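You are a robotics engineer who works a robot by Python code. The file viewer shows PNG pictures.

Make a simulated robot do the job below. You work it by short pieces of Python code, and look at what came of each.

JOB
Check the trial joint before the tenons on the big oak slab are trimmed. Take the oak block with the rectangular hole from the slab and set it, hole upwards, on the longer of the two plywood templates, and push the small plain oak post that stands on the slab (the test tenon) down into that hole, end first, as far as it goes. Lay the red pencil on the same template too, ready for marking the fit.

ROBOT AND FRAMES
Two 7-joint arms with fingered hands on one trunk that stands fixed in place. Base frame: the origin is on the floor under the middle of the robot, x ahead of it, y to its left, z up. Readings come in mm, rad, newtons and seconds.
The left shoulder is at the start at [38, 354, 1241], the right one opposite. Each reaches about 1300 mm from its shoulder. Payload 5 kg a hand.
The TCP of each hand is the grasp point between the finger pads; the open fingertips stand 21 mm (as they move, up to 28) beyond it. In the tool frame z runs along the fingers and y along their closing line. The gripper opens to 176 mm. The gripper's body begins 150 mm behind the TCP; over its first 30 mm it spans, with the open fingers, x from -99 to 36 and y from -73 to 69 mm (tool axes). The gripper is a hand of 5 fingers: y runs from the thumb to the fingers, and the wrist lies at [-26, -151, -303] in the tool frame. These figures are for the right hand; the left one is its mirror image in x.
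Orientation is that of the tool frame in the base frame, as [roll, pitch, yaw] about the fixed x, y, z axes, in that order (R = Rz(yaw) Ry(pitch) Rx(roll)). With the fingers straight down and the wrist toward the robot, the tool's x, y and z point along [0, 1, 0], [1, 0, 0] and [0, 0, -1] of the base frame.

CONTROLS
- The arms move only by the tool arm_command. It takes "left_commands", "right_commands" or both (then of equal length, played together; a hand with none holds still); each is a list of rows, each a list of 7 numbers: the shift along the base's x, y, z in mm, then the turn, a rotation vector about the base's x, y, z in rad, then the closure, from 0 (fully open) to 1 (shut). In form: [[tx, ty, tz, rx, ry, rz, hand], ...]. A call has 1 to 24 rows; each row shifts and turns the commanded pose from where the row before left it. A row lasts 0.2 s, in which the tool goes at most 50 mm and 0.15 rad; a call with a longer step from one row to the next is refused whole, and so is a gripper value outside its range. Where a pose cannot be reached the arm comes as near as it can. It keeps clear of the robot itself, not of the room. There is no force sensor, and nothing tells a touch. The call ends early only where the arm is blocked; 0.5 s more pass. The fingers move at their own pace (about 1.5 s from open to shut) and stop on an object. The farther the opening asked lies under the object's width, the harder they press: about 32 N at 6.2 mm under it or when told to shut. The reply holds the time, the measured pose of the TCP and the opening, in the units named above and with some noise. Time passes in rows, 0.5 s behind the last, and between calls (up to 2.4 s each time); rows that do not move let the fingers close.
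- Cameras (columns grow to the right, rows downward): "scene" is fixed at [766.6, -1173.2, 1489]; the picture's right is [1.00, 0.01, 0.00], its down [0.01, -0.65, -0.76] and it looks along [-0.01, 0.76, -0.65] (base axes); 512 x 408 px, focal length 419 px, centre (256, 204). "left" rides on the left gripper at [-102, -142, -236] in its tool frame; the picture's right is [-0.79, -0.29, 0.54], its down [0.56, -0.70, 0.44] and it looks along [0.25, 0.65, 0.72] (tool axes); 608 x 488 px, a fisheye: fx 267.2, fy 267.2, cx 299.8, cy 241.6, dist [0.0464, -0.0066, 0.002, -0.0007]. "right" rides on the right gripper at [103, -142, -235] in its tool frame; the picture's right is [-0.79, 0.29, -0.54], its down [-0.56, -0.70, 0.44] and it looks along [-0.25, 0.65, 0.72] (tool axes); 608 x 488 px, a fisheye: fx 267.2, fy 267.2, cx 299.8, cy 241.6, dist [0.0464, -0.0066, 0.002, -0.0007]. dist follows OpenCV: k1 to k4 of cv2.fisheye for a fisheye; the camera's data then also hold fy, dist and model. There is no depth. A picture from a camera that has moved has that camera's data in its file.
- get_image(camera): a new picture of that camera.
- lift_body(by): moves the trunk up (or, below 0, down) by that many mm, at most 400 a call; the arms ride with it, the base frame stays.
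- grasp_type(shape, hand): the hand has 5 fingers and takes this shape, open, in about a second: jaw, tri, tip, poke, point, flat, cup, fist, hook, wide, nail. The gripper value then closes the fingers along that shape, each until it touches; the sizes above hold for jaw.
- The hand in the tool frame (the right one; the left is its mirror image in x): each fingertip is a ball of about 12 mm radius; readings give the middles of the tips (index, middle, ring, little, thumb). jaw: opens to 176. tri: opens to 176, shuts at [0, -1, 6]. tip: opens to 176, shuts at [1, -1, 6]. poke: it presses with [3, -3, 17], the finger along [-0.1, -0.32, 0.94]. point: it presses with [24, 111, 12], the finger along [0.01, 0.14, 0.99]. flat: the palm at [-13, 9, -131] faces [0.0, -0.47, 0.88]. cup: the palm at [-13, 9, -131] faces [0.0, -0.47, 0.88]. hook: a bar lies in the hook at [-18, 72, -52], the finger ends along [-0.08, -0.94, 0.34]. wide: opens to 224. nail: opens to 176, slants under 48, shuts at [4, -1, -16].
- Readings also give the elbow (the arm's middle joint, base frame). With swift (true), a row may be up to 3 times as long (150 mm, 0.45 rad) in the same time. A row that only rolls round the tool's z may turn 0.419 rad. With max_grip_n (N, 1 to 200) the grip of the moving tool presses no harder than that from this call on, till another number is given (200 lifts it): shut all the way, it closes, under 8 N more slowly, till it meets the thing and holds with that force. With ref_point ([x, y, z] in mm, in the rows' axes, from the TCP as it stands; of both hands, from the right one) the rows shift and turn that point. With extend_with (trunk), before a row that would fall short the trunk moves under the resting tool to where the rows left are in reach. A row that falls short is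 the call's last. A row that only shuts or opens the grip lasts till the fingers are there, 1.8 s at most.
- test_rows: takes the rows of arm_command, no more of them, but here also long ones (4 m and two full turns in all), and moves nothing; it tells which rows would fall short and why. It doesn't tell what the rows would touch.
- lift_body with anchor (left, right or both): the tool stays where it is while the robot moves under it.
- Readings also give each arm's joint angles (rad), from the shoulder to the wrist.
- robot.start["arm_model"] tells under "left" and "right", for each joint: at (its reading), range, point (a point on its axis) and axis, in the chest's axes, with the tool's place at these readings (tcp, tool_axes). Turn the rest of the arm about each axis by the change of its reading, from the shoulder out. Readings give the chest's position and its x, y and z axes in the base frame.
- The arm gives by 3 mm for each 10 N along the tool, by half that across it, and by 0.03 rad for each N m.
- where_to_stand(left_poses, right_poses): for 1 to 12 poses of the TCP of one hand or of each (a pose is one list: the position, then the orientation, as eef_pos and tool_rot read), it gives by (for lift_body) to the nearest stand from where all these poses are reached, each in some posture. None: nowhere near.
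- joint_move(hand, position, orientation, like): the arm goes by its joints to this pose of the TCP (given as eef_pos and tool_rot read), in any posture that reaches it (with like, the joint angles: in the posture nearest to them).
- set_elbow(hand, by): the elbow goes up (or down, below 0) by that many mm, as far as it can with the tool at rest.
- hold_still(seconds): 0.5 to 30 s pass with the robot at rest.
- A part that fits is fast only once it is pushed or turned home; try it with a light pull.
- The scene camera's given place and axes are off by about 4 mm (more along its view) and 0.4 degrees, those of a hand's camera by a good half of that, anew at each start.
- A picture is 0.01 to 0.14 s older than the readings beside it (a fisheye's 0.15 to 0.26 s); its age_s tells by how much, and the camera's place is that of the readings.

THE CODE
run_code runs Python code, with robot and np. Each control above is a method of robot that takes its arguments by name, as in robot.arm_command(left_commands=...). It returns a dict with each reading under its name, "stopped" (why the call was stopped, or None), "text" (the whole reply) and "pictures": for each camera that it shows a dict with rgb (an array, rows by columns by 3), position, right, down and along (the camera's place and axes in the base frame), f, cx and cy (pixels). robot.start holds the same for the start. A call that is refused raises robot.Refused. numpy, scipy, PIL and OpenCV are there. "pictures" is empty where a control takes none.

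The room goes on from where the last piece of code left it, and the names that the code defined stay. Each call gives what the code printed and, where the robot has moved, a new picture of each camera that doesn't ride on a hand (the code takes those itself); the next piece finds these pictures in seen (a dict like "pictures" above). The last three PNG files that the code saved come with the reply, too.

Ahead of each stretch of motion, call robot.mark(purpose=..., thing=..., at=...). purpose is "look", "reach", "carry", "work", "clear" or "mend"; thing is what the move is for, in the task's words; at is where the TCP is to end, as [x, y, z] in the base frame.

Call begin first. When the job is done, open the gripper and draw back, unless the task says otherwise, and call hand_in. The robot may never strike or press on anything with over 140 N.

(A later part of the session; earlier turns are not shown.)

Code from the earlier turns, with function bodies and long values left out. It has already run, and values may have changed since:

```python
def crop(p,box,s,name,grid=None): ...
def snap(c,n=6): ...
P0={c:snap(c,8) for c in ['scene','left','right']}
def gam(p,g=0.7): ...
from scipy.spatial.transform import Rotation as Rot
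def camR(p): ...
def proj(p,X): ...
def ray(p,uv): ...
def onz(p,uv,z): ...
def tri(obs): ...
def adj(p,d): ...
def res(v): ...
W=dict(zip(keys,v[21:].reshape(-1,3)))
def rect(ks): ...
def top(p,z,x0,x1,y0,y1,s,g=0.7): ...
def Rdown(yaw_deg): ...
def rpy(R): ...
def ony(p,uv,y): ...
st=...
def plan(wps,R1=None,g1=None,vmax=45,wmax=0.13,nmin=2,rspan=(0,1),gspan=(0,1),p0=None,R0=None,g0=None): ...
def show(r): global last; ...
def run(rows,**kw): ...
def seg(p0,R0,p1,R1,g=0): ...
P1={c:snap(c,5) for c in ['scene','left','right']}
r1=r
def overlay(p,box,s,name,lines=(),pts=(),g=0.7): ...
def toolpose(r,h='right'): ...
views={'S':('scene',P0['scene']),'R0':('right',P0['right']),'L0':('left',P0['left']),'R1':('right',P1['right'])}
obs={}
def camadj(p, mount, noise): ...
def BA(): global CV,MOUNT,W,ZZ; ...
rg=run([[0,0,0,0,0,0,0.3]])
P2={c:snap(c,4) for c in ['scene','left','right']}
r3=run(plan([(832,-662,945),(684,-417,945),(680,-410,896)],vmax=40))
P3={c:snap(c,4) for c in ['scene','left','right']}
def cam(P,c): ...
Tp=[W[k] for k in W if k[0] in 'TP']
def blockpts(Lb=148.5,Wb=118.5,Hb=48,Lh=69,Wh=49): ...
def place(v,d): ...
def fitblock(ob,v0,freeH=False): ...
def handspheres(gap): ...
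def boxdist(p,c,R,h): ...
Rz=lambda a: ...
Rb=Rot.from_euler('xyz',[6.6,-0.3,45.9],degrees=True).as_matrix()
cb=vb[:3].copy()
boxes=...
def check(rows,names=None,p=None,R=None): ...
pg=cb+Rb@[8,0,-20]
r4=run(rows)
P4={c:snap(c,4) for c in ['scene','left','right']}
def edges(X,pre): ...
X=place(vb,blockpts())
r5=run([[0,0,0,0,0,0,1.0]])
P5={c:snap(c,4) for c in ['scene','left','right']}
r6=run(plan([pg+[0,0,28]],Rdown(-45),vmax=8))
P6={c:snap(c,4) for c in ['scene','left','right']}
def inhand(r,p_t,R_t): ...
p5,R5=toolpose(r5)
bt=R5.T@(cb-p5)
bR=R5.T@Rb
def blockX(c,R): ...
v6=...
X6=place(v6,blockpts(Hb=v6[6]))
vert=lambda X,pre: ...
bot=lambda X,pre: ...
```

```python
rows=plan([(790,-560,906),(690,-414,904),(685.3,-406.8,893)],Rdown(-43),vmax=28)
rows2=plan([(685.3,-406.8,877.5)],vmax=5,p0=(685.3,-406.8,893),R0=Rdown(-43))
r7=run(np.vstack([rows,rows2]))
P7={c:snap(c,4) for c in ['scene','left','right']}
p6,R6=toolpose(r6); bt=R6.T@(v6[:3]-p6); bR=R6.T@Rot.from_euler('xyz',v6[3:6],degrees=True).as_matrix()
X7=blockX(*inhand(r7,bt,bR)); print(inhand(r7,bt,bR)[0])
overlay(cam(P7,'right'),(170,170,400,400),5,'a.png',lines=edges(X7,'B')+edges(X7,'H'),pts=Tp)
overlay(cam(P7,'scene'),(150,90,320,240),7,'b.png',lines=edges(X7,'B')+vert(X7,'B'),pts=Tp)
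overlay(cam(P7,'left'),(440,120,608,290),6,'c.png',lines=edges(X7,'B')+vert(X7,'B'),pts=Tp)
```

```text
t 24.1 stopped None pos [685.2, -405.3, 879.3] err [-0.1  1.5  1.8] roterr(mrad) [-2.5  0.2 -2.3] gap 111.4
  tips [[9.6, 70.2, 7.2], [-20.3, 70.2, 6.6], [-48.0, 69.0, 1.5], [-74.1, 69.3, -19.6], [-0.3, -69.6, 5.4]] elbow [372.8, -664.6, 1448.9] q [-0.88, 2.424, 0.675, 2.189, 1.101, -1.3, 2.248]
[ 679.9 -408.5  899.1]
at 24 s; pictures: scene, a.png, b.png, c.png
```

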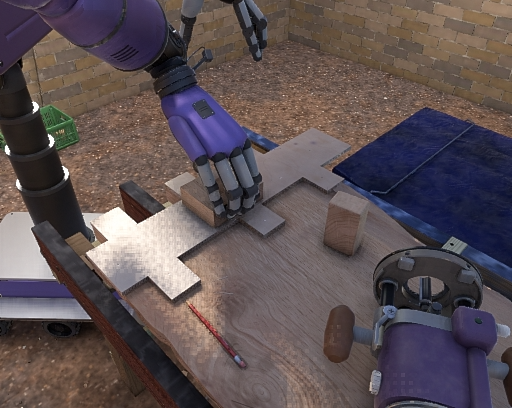

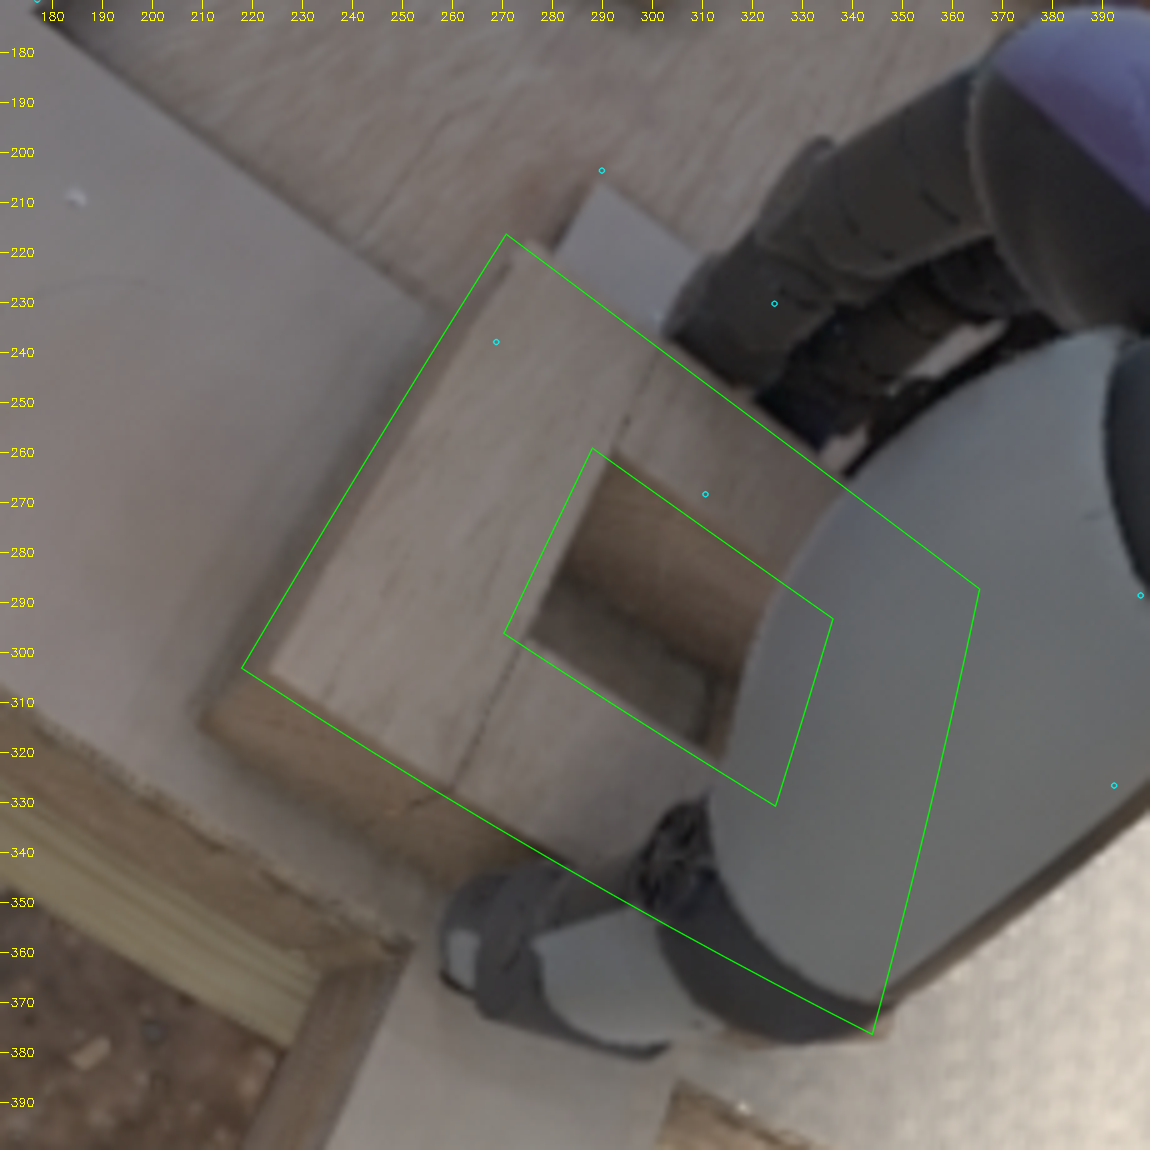

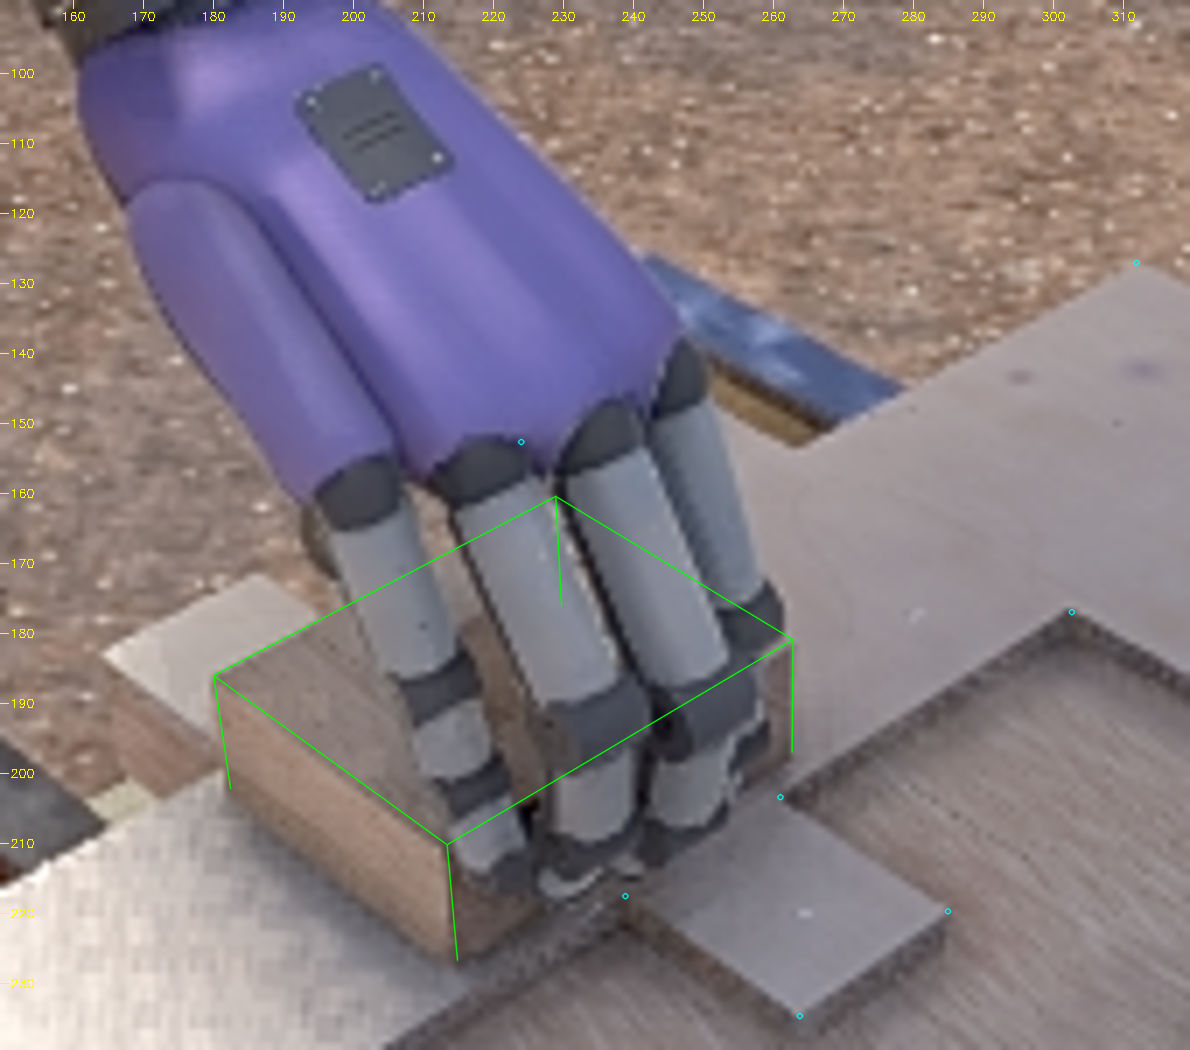

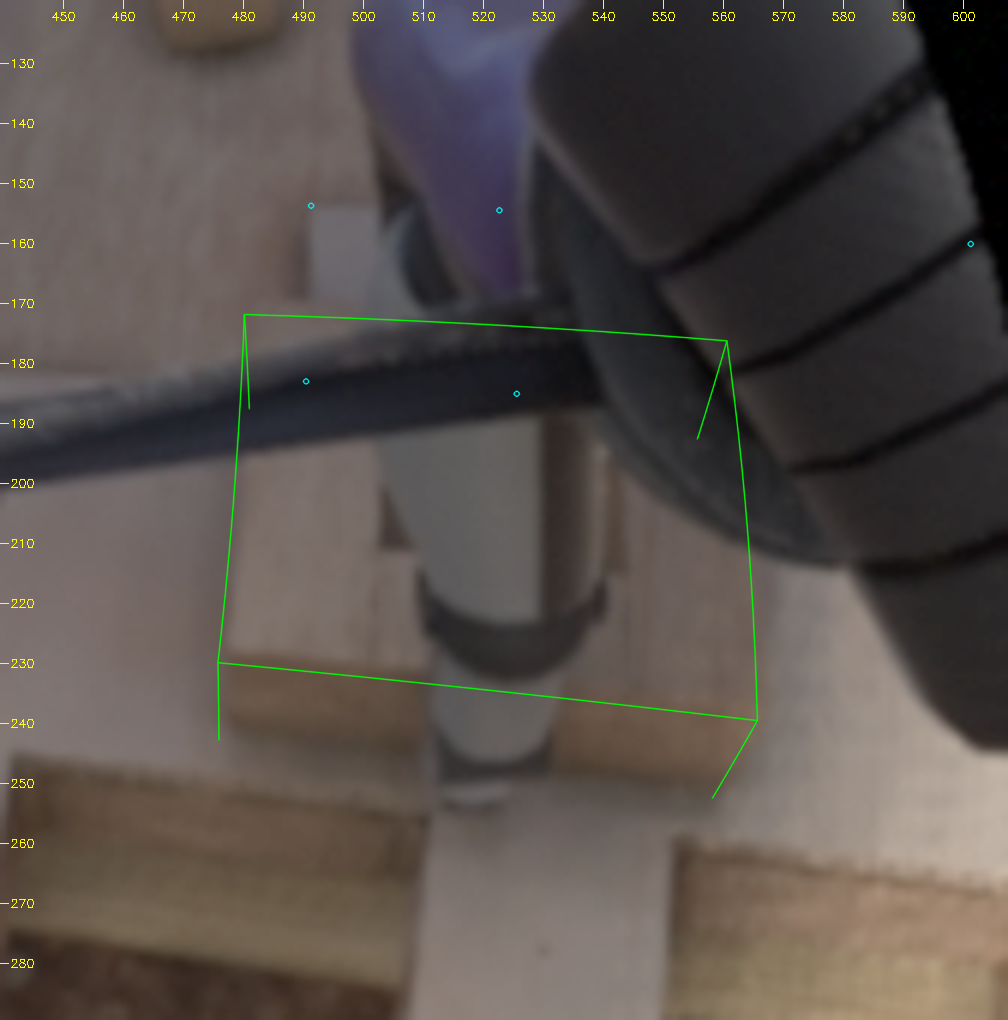

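```python
for nm,r,Pp in [('0',robot.start,P0),('1',r1,P1),('2',rg,P2),('3',r3,P3),('4',r4,P4),('5',r5,P5),('6',r6,P6),('7',r7,P7)]:
    p,R=toolpose(r); c=Pp['right']; Rc=R.T@camR(c).T
    if nm=='0': Rc0=Rc
    print(nm,R.T@(c['position']-p),1000*Rot.from_matrix(Rc@Rc0.T).as_rotvec())
g=robot.get_image(camera='right'); print(g.keys()); print(g['text'])
print(r7['text'])
```

```text
0 [ 103.5 -141.9 -233.7] [0. 0. 0.]
1 [ 103.3 -141.7 -234.7] [-0.7 -0.1 -1.7]
2 [ 102.2 -142.6 -235.6] [-0.4 -1.5 -1.4]
3 [ 104.2 -145.1 -233.7] [-0.4 -0.5  1.4]
4 [ 102.4 -144.1 -234.4] [-0.7 -2.3 -1.1]
5 [ 102.3 -142.7 -234.2] [ 1.3 -0.4 -1.5]
6 [ 103.8 -143.7 -233.8] [ 1.  -2.2 -2.1]
7 [  99.6 -142.5 -234.9] [-0.1 -0.3 -0.6]
dict_keys(['stopped', 'text', 'taken', 'pictures'])
taken
time_s: 24.1
left_eef_pos: [659.1, -72.4, 1074.8]
left_tool_rot: [-3.141, -0.002, 1.57]
left_finger_gap: 175.6
left_shape: jaw
left_fingertips: [[-10.6, 99.8, 5.9], [19.3, 100.0, 7.5], [47.5, 100.4, 0.2], [75.0, 98.3, -31.6], [0.6, -101.3, 3.8]]
left_joint angles: [1.496, 0.098, -1.138, 1.899, 0.829, -2.035, 1.436]
left_elbow: [531.9, 368.0, 1187.6]
right_eef_pos: [685.2, -405.3, 879.3]
right_tool_rot: [3.14, 0.002, 0.818]
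right_finger_gap: 111.4
right_shape: jaw
right_fingertips: [[9.6, 70.2, 7.2], [-20.3, 70.2, 6.6], [-48.0, 69.0, 1.5], [-74.1, 69.3, -19.6], [-0.3, -69.6, 5.4]]
right_joint angles: [-0.88, 2.424, 0.675, 2.189, 1.101, -1.3, 2.248]
right_elbow: [372.8, -664.6, 1448.9]
right joints allow a turn about the tool's z of: [1.047, -1.222]
trunk travel left (down, up): [-404.0, 397.0]
chest position: [34.6, -0.5, 1244.1]
chest axes: [[0.9966, 0.0, -0.0824], [0.0, 1.0, 0.0002], [0.0824, -0.0001, 0.9966]]
at 24 s; pictures: none, as the robot has not moved
```

```python
c4=cam(P4,'right')
hs=[tri([(c4,a),(CV['L0'],b)]) for a,b in [((304.5,170),(495,67)),((330,143.5),(492,42)),((323,104.5),(471.5,30.5))]]
for h in hs: print(h)
A,B,C=[h[0] for h in hs]; n=np.cross(B-A,C-A); n/=np.linalg.norm(n); dc=(A+C)/2; print(n*100,dc)
def onplane(p,uv,c,n): d=ray(p,uv); return p['position']+d*((c-p['position'])@n)/(d@n)
for u in [(303,184),(291,155),(335,92),(348,125)]: x=onplane(c4,u,dc,n); print(x,np.linalg.norm(x-dc))
ex=np.cross([0,0,1],n); ex/=np.linalg.norm(ex); 
if n[1]<0: n=-n
ex=np.cross(n,[0,0,1]); ex/=np.linalg.norm(ex)
boxes['router']=(dc-n*10,np.c_[ex,n,np.cross(ex,n)],np.array([88,12,88]))
boxes['block']=(np.array([679,-410,874.5]),Rz(45),np.array([74.3,59.3,24]))
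# post from the near view
overlay(c4,(170,130,290,260),9,'a.png',pts=Tp)
Rp=Rdown(-32.8); pp=np.array([941.2,-539.1,935])+Rp[:,0]*4
rows=plan([(686,-407,960),(830,-480,1015),pp+[0,0,75],pp+[0,0,57]],Rp,g0=.1,g1=0.0,vmax=45,p0=(685.3,-406.8,876))
check(rows,p=(685.3,-406.8,876))
check(plan([pp],p0=pp+[0,0,57],R0=Rp,g0=0,g1=.35,vmax=20),p=pp+[0,0,57],R=Rp)
```

```text
(array([ 999.8, -695.1,  890.4]), [array([0., 0.]), array([-0.,  0.])])
(array([1002. , -699.5,  960.9]), [array([0.4, 0.1]), array([-0.2,  0.1])])
(array([1081.2, -713.5,  969.7]), [array([-0.1, -0. ]), array([ 0., -0.])])
[16.8 98.4  5.6] [1040.5 -704.3  930. ]
[ 978.8 -690.9  879.4] 80.95130864370981
[1052.8 -702.5  862.1] 69.07720301049146
[1079.9 -715.  1001.3] 82.14980347935298
[1004.8 -702.3 1002.6] 80.92525441525402
11 rows; clearance {'post': (31.1, 6), 'block': (13.4, 0), 'templ': (9.7, 0), 'router': (32.2, 10)}
5 rows; clearance {'post': (20.0, 4), 'block': (133.0, 1), 'templ': (84.4, 4), 'router': (33.1, 0)}
at 24 s; pictures: a.png
```

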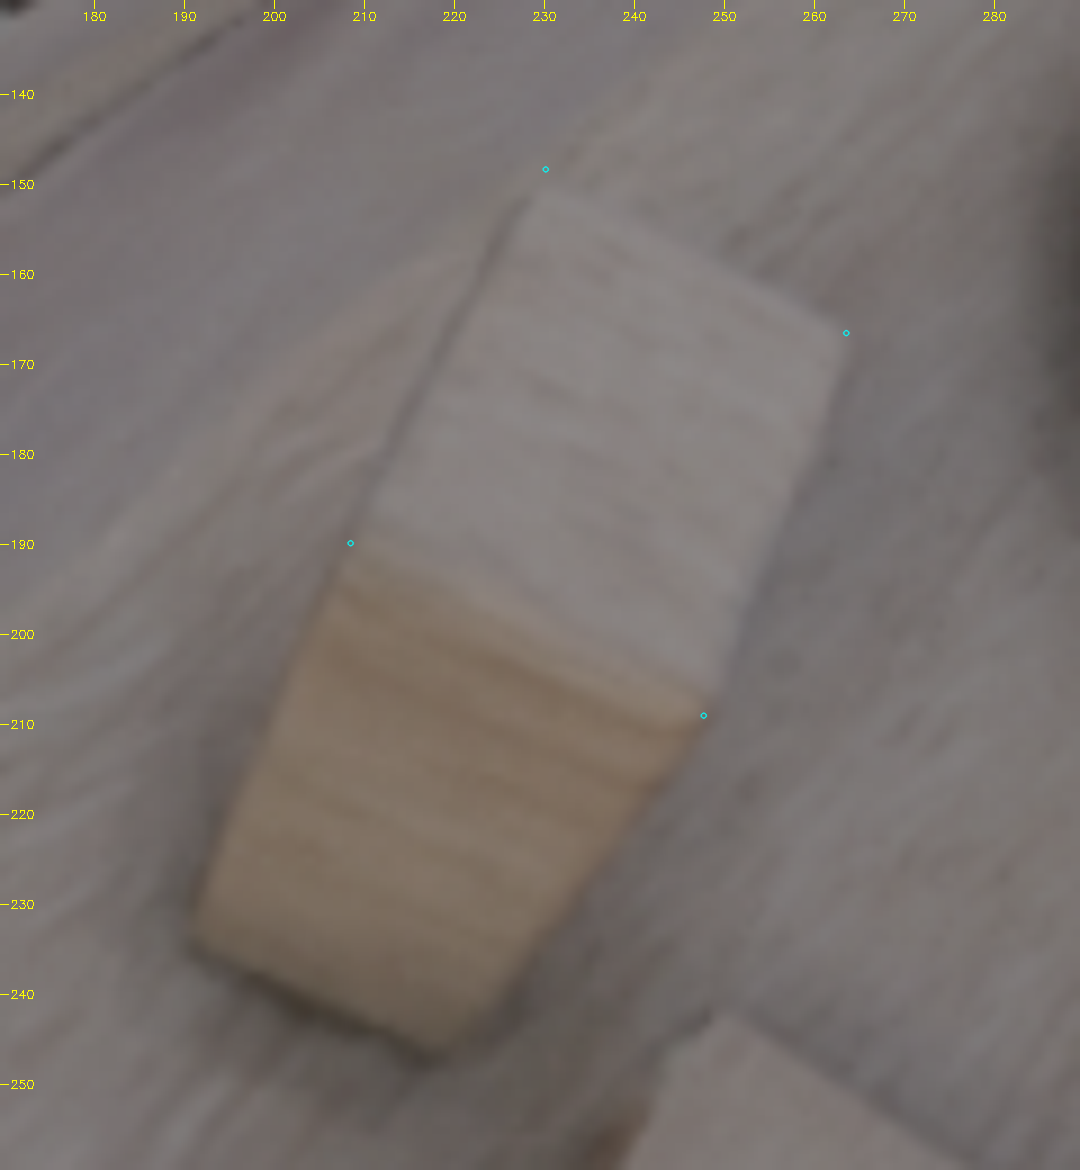

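```python
robot.mark(purpose="clear",thing="oak block with the rectangular hole",at=[686,-407,940])
r=run([[0,0,-1.5,0,0,0,1.0],[0,0,0,0,0,0,0.1]])
robot.mark(purpose="reach",thing="small plain oak post (test tenon)",at=pp.round().tolist())
r8=run(plan([(686,-407,965),(830,-480,1015),pp+[0,0,75],pp+[0,0,57]],Rp,g1=0.0,vmax=45))
P8={c:snap(c,6) for c in ['scene','left','right']}
r=robot.grasp_type(shape='tri',hand='right'); show(r); st['g']=0.0
overlay(cam(P8,'right'),(0,0,608,488),2,'a.png',pts=Tp)
overlay(cam(P8,'left'),(440,120,608,290),7,'c.png',pts=Tp)
overlay(cam(P8,'scene'),(160,140,290,240),9,'b.png',pts=Tp)
```

```text
t 25.6 stopped None pos [684.1, -407.2, 876.0] err [-1.2 -0.4  0. ] roterr(mrad) [-2.5  0.2 -2.3] gap 157.7
  tips [[11.1, 91.5, 7.1], [-19.6, 92.9, 7.3], [-48.4, 92.3, 0.7], [-75.0, 92.0, -29.0], [-0.1, -92.5, 5.3]] elbow [371.2, -665.5, 1446.1] q [-0.885, 2.426, 0.674, 2.187, 1.096, -1.295, 2.251]
t 28.9 stopped None pos [940.9, -534.3, 990.0] err [-2.5  1.4 -2. ] roterr(mrad) [-3.3 -3.3 -3.3] gap 167.3
  tips [[11.1, 99.1, 6.7], [-20.0, 100.7, 7.3], [-47.9, 100.7, 0.6], [-75.0, 98.5, -31.8], [0.0, -101.0, 4.3]] elbow [379.6, -661.8, 1440.1] q [-0.916, 2.428, 0.752, 1.491, 1.367, -1.009, 1.401]
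t 31.7 stopped None pos [940.9, -534.6, 991.4] err [-2.5  1.1 -0.6] roterr(mrad) [-1.4 -2.2 -7.3] gap 168.7
  tips [[15.0, 100.1, 5.8], [-16.4, 100.2, 7.2], [-45.2, -12.1, -92.2], [-64.2, -15.2, -97.9], [-0.3, -102.2, 4.5]] elbow [379.5, -661.6, 1440.6] q [-0.918, 2.429, 0.752, 1.487, 1.37, -1.011, 1.4]
at 32 s; pictures: scene, a.png, c.png, b.png
```

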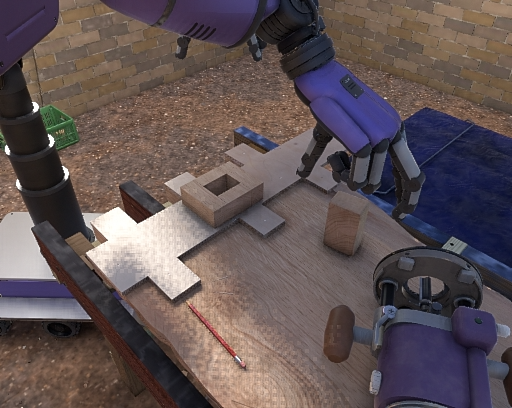

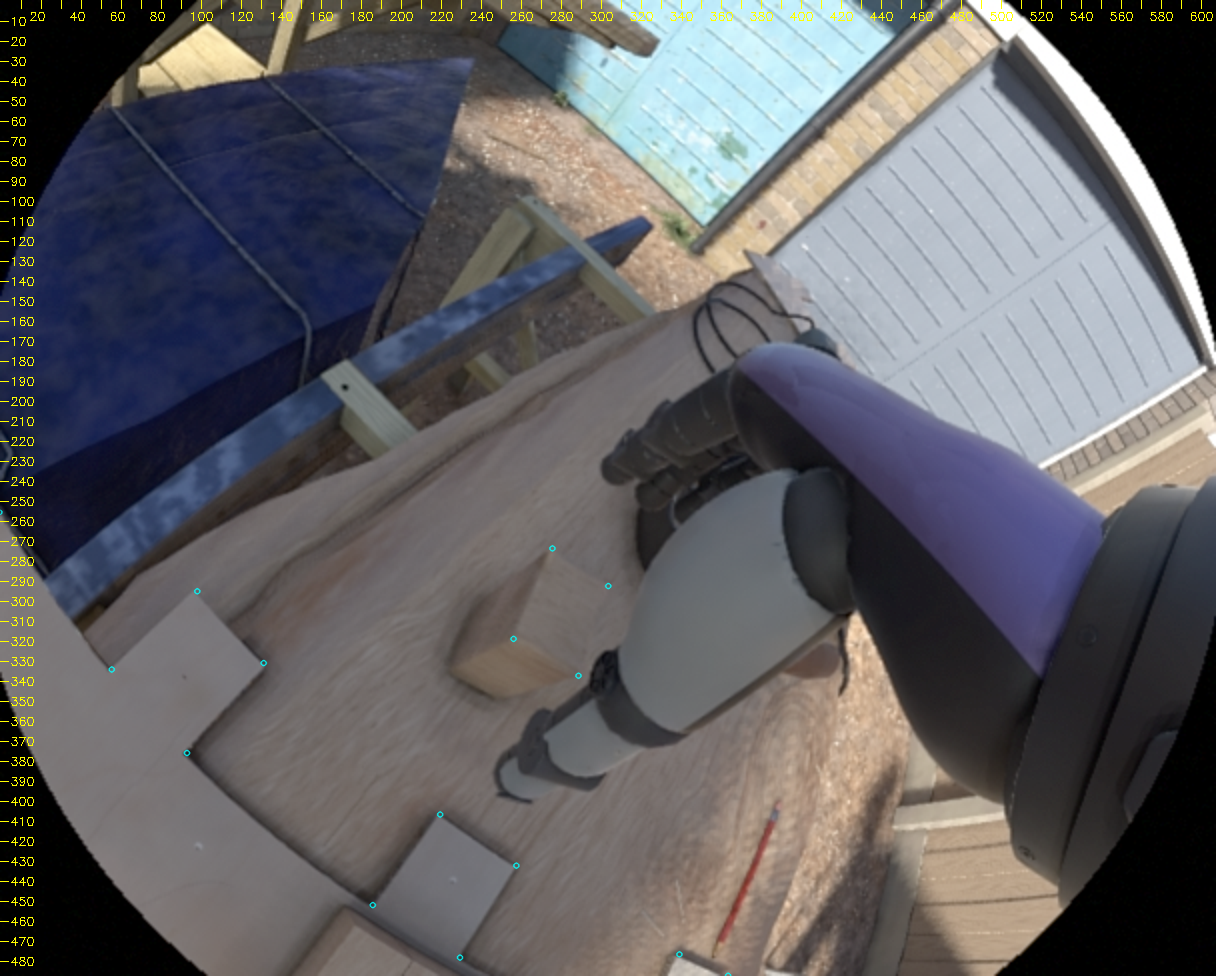

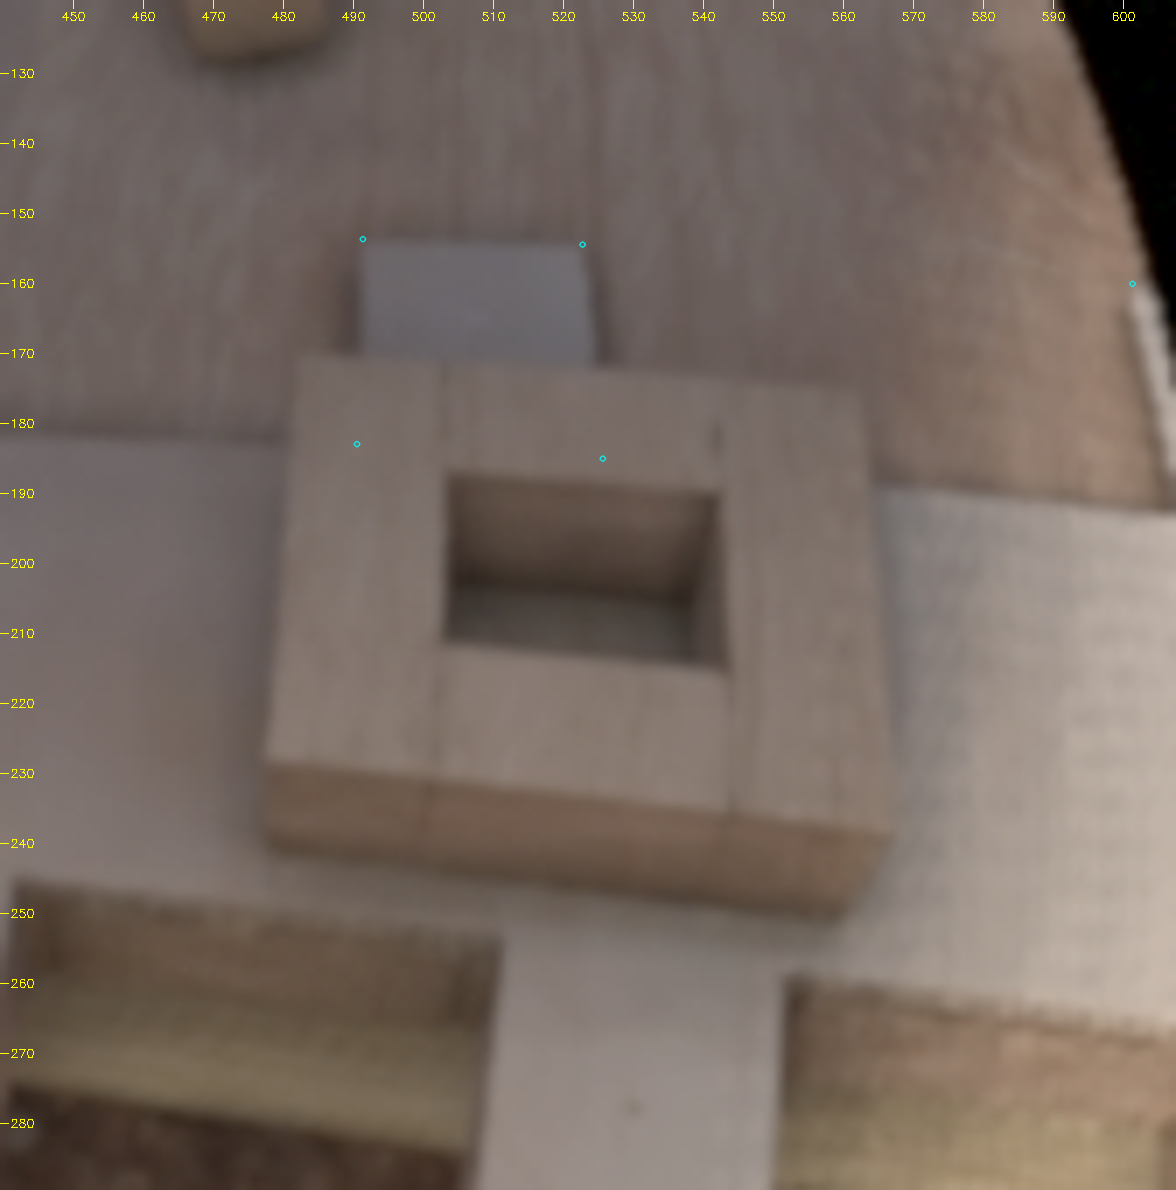

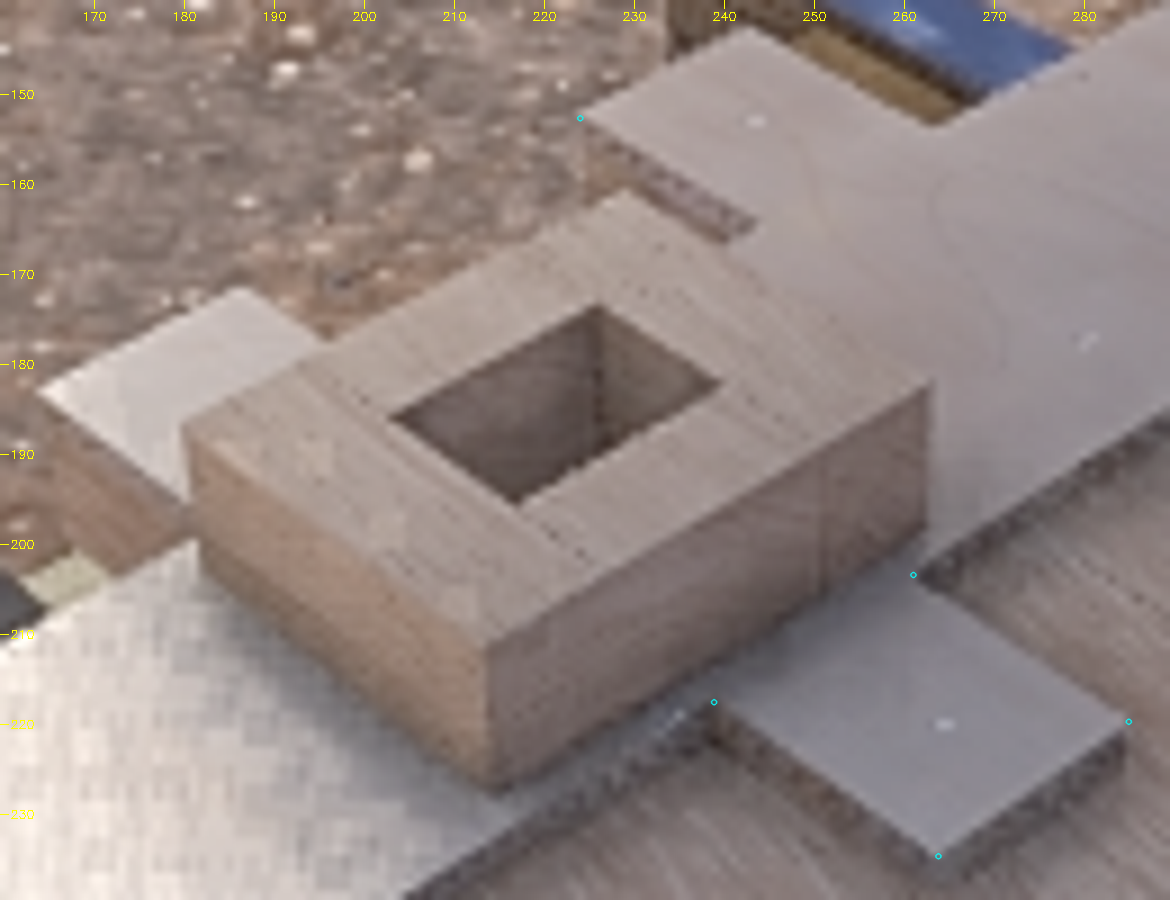

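```python
crop(gam(P8['right']),(200,255,330,365),9,'a.png',10)
crop(gam(P8['right']),(40,280,280,488),5,'b.png',10)
vh=fitblock([(cam(P8,'scene'),dict(B1=(229,160.3),B2=(263,181.8),B3=(213.6,211.3),B4=(179.3,186.6),H1=(226,173.1),H2=(239.8,182),H3=(216.8,195.6),H4=(202.4,185.9),B3b=(214.5,227.5),B4b=(181.7,202.7),B2b=(262.5,197.7))),
 (cam(P8,'left'),dict(B1=(477.3,228.2),B2=(482.3,170),B3=(562.7,174.8),B4=(567.2,238.6),H1=(502.5,211),H2=(503.4,187),H3=(542.4,189.7),H4=(543.5,215)))],[680,-410,898,0,0,45],True)
p,R=toolpose(r8); print(R.T@(P8['right']['position']-p))
```

```text
[ 679.6 -412.3  900.3   -0.3   -0.    44.5   47.9] rms 0.28
[ 101.6 -141.5 -236.1]
at 32 s; pictures: a.png, b.png
```

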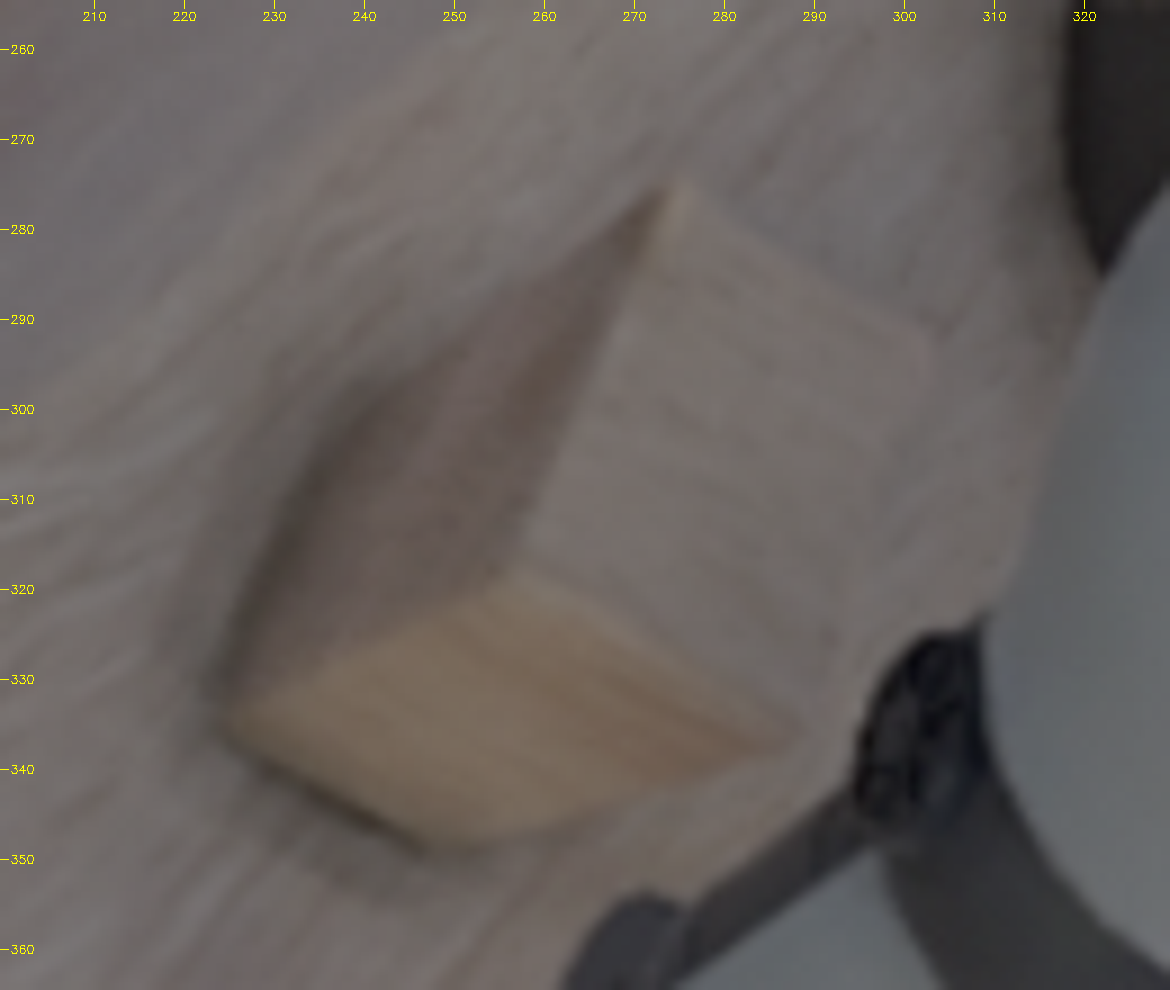

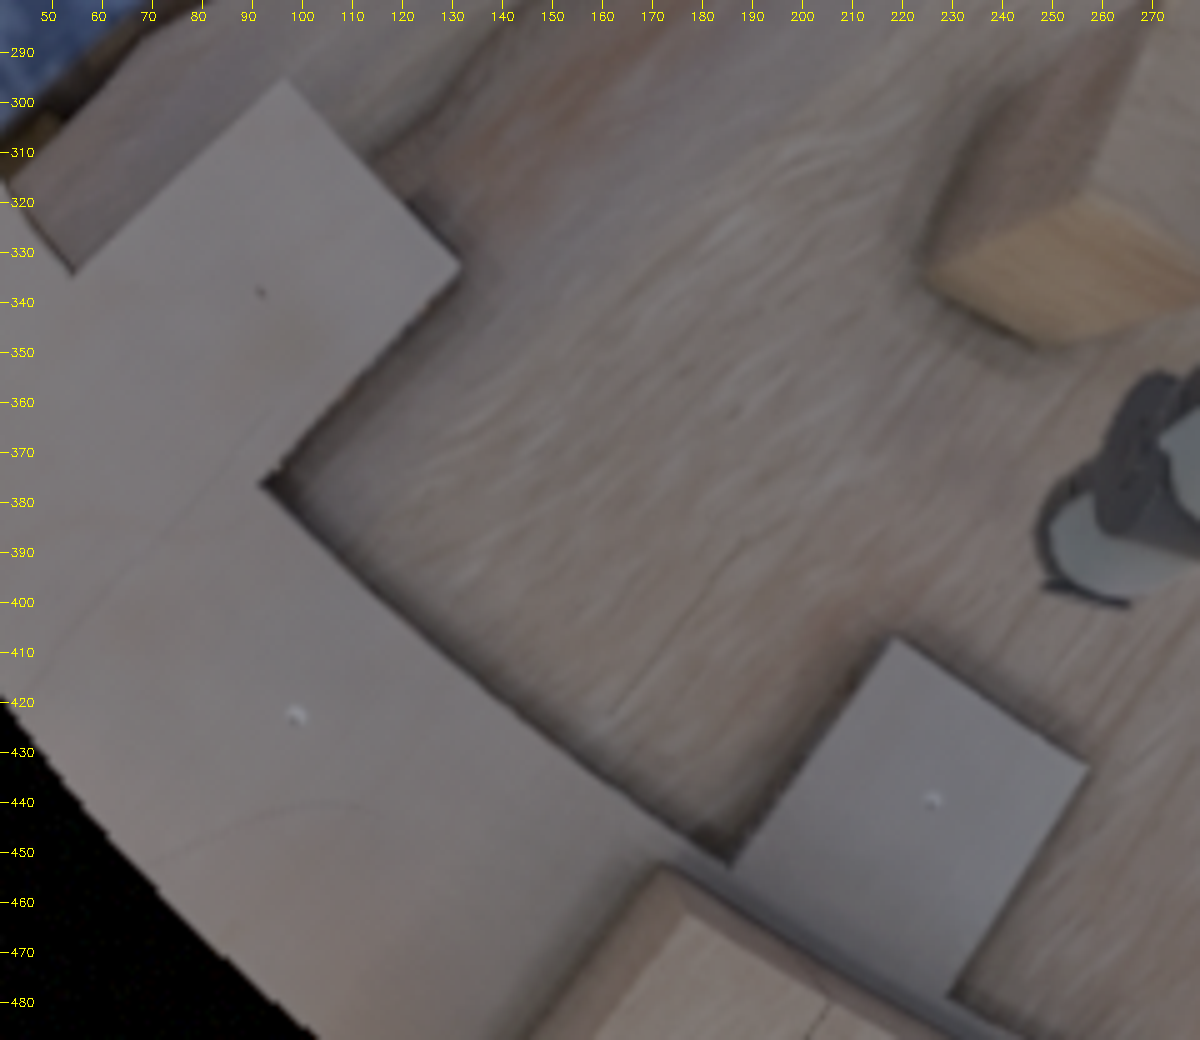

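```python
new={'R8':(P8,dict(T3=(54.3,334.3),T4=(96.8,294.8),T5=(132,332.3),T6=(91,376.3),T7=(185.3,453),T8=(218.6,406.2),T9=(257.5,433),T10=(229,478.7),P1=(256,318.8),P2=(275,274),P3=(303.5,292),P4=(289,337))),
'R4':(P4,dict(T7=(155.7,363.5),T8=(189,309.5),T10=(207.5,392.5),T12=(336,389),T13=(366,401),P1=(208.5,190),P2=(229.5,149.5),P3=(263.7,167),P4=(248,208.3),T5=(92,239.5),T4=(56,209),T6=(54,289.5),T11=(317.5,437.5))),
'R2':(P2,dict(T7=(189.3,140),T8=(233.8,172.3),T9=(208.3,202.5),T10=(156.8,166.3),T11=(52,275),T12=(117.3,327.8),T13=(78.5,393),P1=(341,143),P4=(338.5,164.5),cone=(118.5,393.5),ferr=(247,461),eraser=(268,469))),
'R3':(P3,dict(T1=(314,131.7),T2=(361,170.3),T17=(223.3,173),T11=(274,478)))}
for n,(Pp,o) in new.items():
    views[n]=('right',Pp['right'])
    for k,u in o.items(): obs[k][n]=u
views['L8']=('left',P8['left'])
for k,u in dict(T8=(491.2,154),T9=(522.7,154.6)).items(): obs[k]['L8']=u
for k,s_,l_ in [('Q1',(229,160.3),(477.3,228.2)),('Q2',(263,181.8),(482.3,170)),('Q3',(213.6,211.3),(562.7,174.8)),('Q4',(179.3,186.6),(567.2,238.6)),('Q5',(226,173.1),(502.5,211)),('Q6',(239.8,182),(503.4,187)),('Q7',(216.8,195.6),(542.4,189.7)),('Q8',(202.4,185.9),(543.5,215))]:
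    obs[k]={'S':s_,'L8':l_}
obs['Q2']['R8']=(176.5,461.8)
BA()
for n in 'P': print(n); rect([n+str(i) for i in (1,2,3,4)])
rect(['Q1','Q2','Q3','Q4']); rect(['Q5','Q6','Q7','Q8'])
for k in ['cone','ferr','eraser']: print(k,W[k])
```

```text
cost 117 445 z {'B': np.float64(887.6730823049276), 'P': np.float64(955.9672369094457), 'Q': np.float64(900.1801633470106), 'T': np.float64(849.9882805301004)} sd [1.6 1.5 1.6 1.6]
scene [ 1.   1.6  2.   0.4 -2.6 -1. ]
right [ 1.   0.  -2.5  1.1  0.2 -2.5]
left [-0.2  0.3  1.9 -2.9  1.4  0.5]
S [ 0.  0. -0.  0.  0.  0.]
R0 [-0.1 -0.4  1.6 -1.   0.1  0.7]
L0 [ 0.3  0.1 -0.5  0.2  1.1 -0.1]
R1 [-0.  -0.5  0.2 -0.6  0.5 -0.8]
R8 [-0.  -0.5 -0.7 -0.6  0.   0.3]
R4 [ 0.1  0.4  1.2  0.5 -0.7 -0.6]
R2 [-1.5  0.7 -0.3  1.1  0.2 -0.1]
R3 [ 0.9  0.  -1.  -0.5 -0.4  1. ]
L8 [-0.   0.1  0.2 -0.2 -0.1  0.2]
P
  side 64.8 -32.4
  side 45.3 -122.9
  side 64.7 148.0
  side 45.8 57.2
  centre [ 941.6 -539.1]
  side 120.1 -45.6
  side 149.2 -135.2
  side 120.8 134.4
  side 149.1 44.5
  centre [ 680.  -412.4]
  side 48.3 -45.7
  side 69.5 -134.8
  side 49.1 134.8
  side 70.0 44.5
  centre [ 680.  -412.6]
cone [ 639.4 -704.9  845.1]
ferr [ 728.3 -806.4  843.9]
eraser [ 743.5 -823.9  845.3]
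at 32 s; pictures: none, as the robot has not moved
```

```python
Rp=Rdown(-32.3)
r9=run(plan([(943.9,-539.7,934)],Rp,g1=0.45,vmax=18,gspan=(0,1)))
p,R=toolpose(r9); print('post centre in tool',R.T@(np.array([941.6,-539.1,956])-p))
P9={c:snap(c,3) for c in ['right']}
Tp=[W[k] for k in W if k[0] in 'TP']
overlay(cam(P9,'right'),(200,200,380,400),5,'a.png',pts=Tp)
print('from camera',R.T@(np.array([941.6,-539.1,956])-(P9['right']['position']-R@[102.6,-142.6,-234.6])))
```

```text
t 34.3 stopped None pos [944.3, -539.9, 932.4] err [ 0.4 -0.2 -1.6] roterr(mrad) [-4.5 -1.4 -2. ] gap 95.1
  tips [[15.0, 59.8, 7.2], [-14.7, 60.0, 7.0], [-43.3, -11.9, -96.9], [-63.6, -14.4, -108.5], [0.0, -62.4, 4.9]] elbow [392.4, -659.3, 1415.8] q [-0.983, 2.433, 0.726, 1.485, 1.312, -0.942, 1.452]
post centre in tool [ -0.8  -2.6 -23.6]
from camera [  0.5  -1.8 -23.5]
at 34 s; pictures: scene, a.png
```

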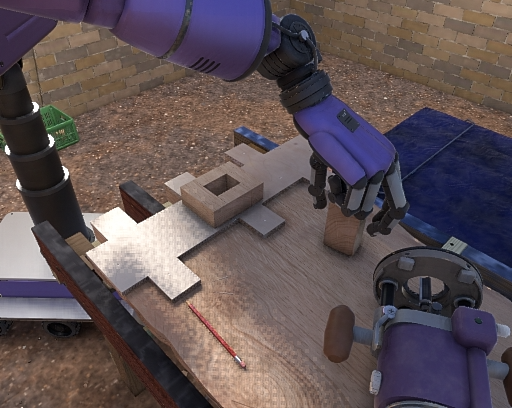

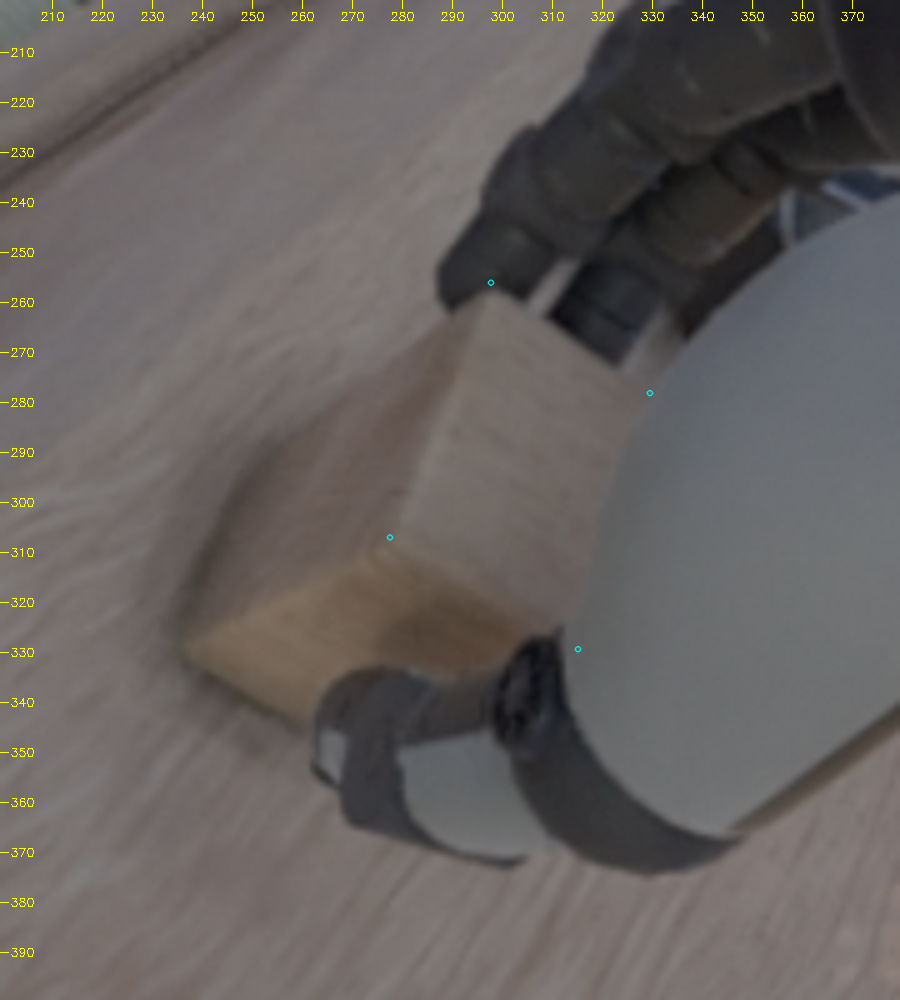

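```python
r10=run([[0,0,0,0,0,0,1.0]])
P10={c:snap(c,4) for c in ['right','scene','left']}
overlay(cam(P10,'right'),(200,200,380,400),5,'a.png',pts=Tp)
overlay(cam(P10,'scene'),(300,150,420,270),7,'b.png',pts=Tp)
```

```text
t 36.0 stopped None pos [943.9, -539.7, 932.9] err [ 0.   0.  -1.1] roterr(mrad) [-4.5 -1.4 -2. ] gap 64.1
  tips [[13.9, 44.7, 7.3], [-14.7, 44.2, 7.2], [-42.8, -12.2, -101.3], [-63.1, -13.0, -112.0], [-0.1, -47.3, 5.5]] elbow [393.8, -661.1, 1416.7] q [-0.981, 2.433, 0.726, 1.487, 1.312, -0.944, 1.452]
at 36 s; pictures: scene, a.png, b.png
```

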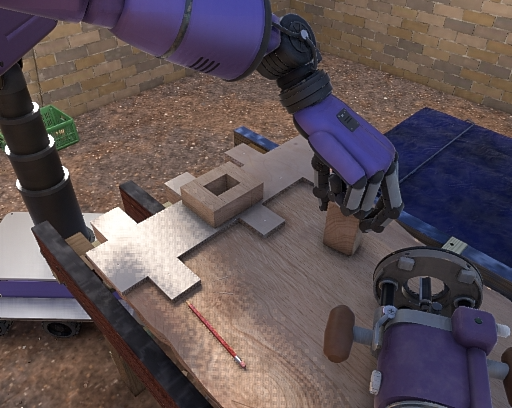

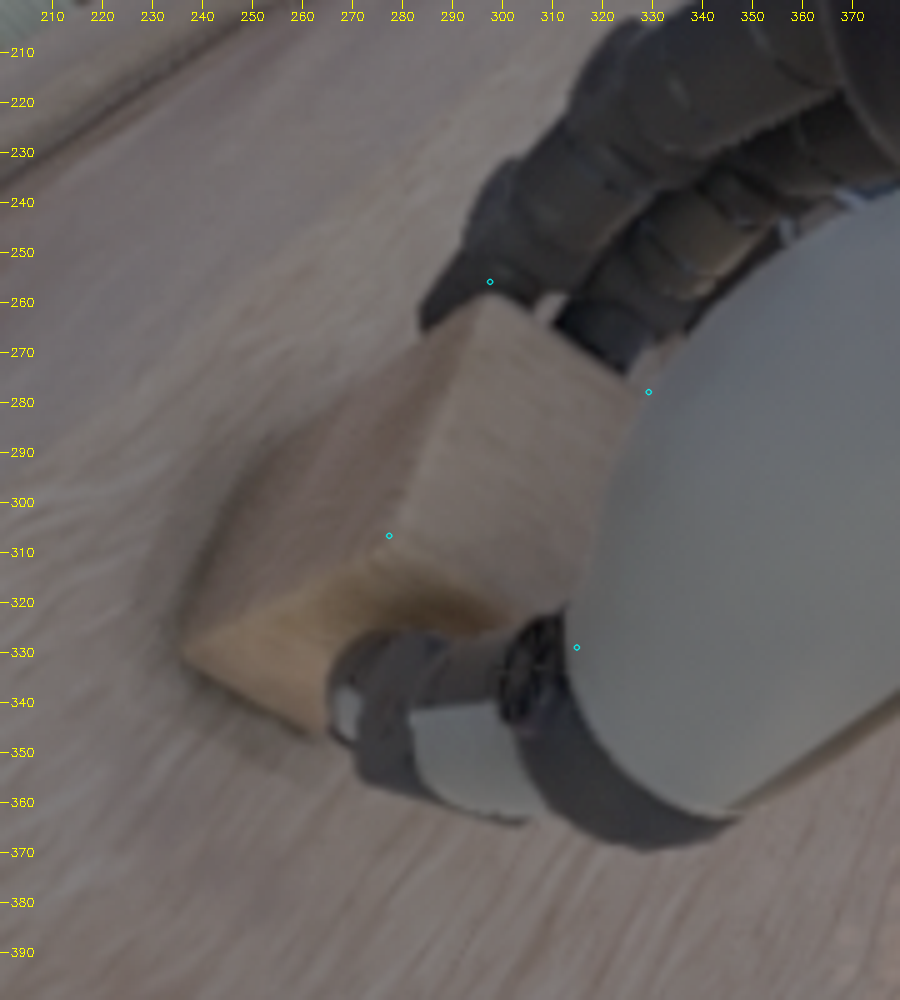

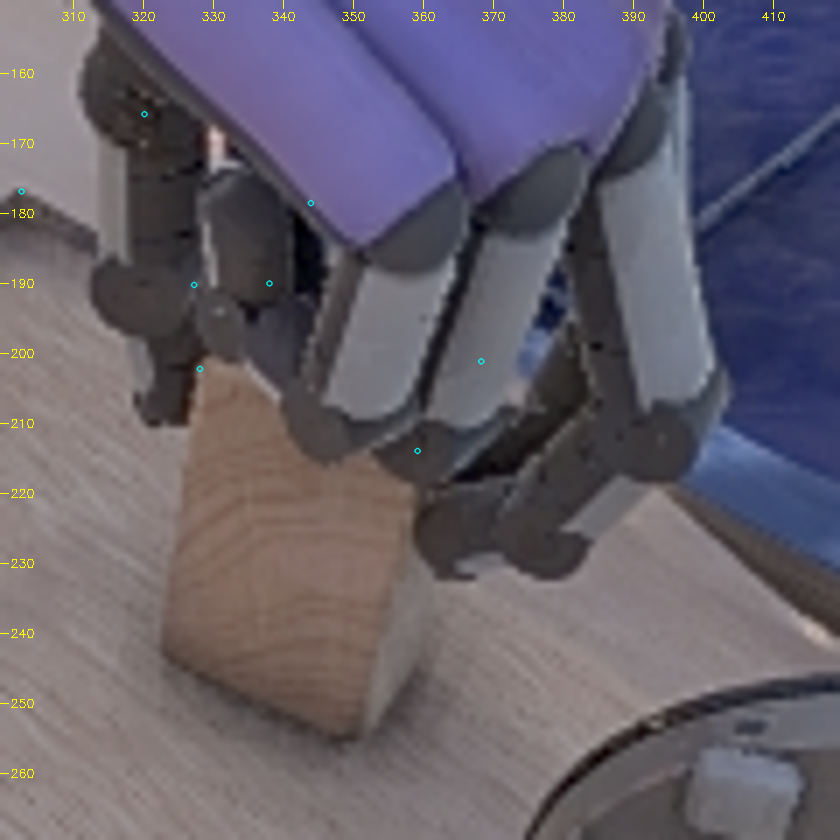

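```python
robot.mark(purpose="carry",thing="small plain oak post (test tenon)",at=[681,-412,1010])
r11=run(plan([st['p']+[0,0,24]],vmax=9))
P11={c:snap(c,4) for c in ['right','scene','left']}
overlay(cam(P11,'right'),(200,200,380,400),5,'a.png')
overlay(cam(P11,'scene'),(300,150,420,270),7,'b.png')
```

```text
t 37.2 stopped None pos [942.5, -538.8, 957.1] err [-1.4  0.9 -0.9] roterr(mrad) [-4.5 -1.4 -2. ] gap 61.4
  tips [[15.5, 43.1, 7.0], [-15.5, 43.7, 6.9], [-43.7, -7.9, -115.4], [-65.5, -8.7, -123.8], [-0.1, -47.3, 5.5]] elbow [388.2, -662.4, 1426.6] q [-0.951, 2.431, 0.733, 1.487, 1.34, -0.965, 1.422]
at 37 s; pictures: scene, a.png, b.png
```

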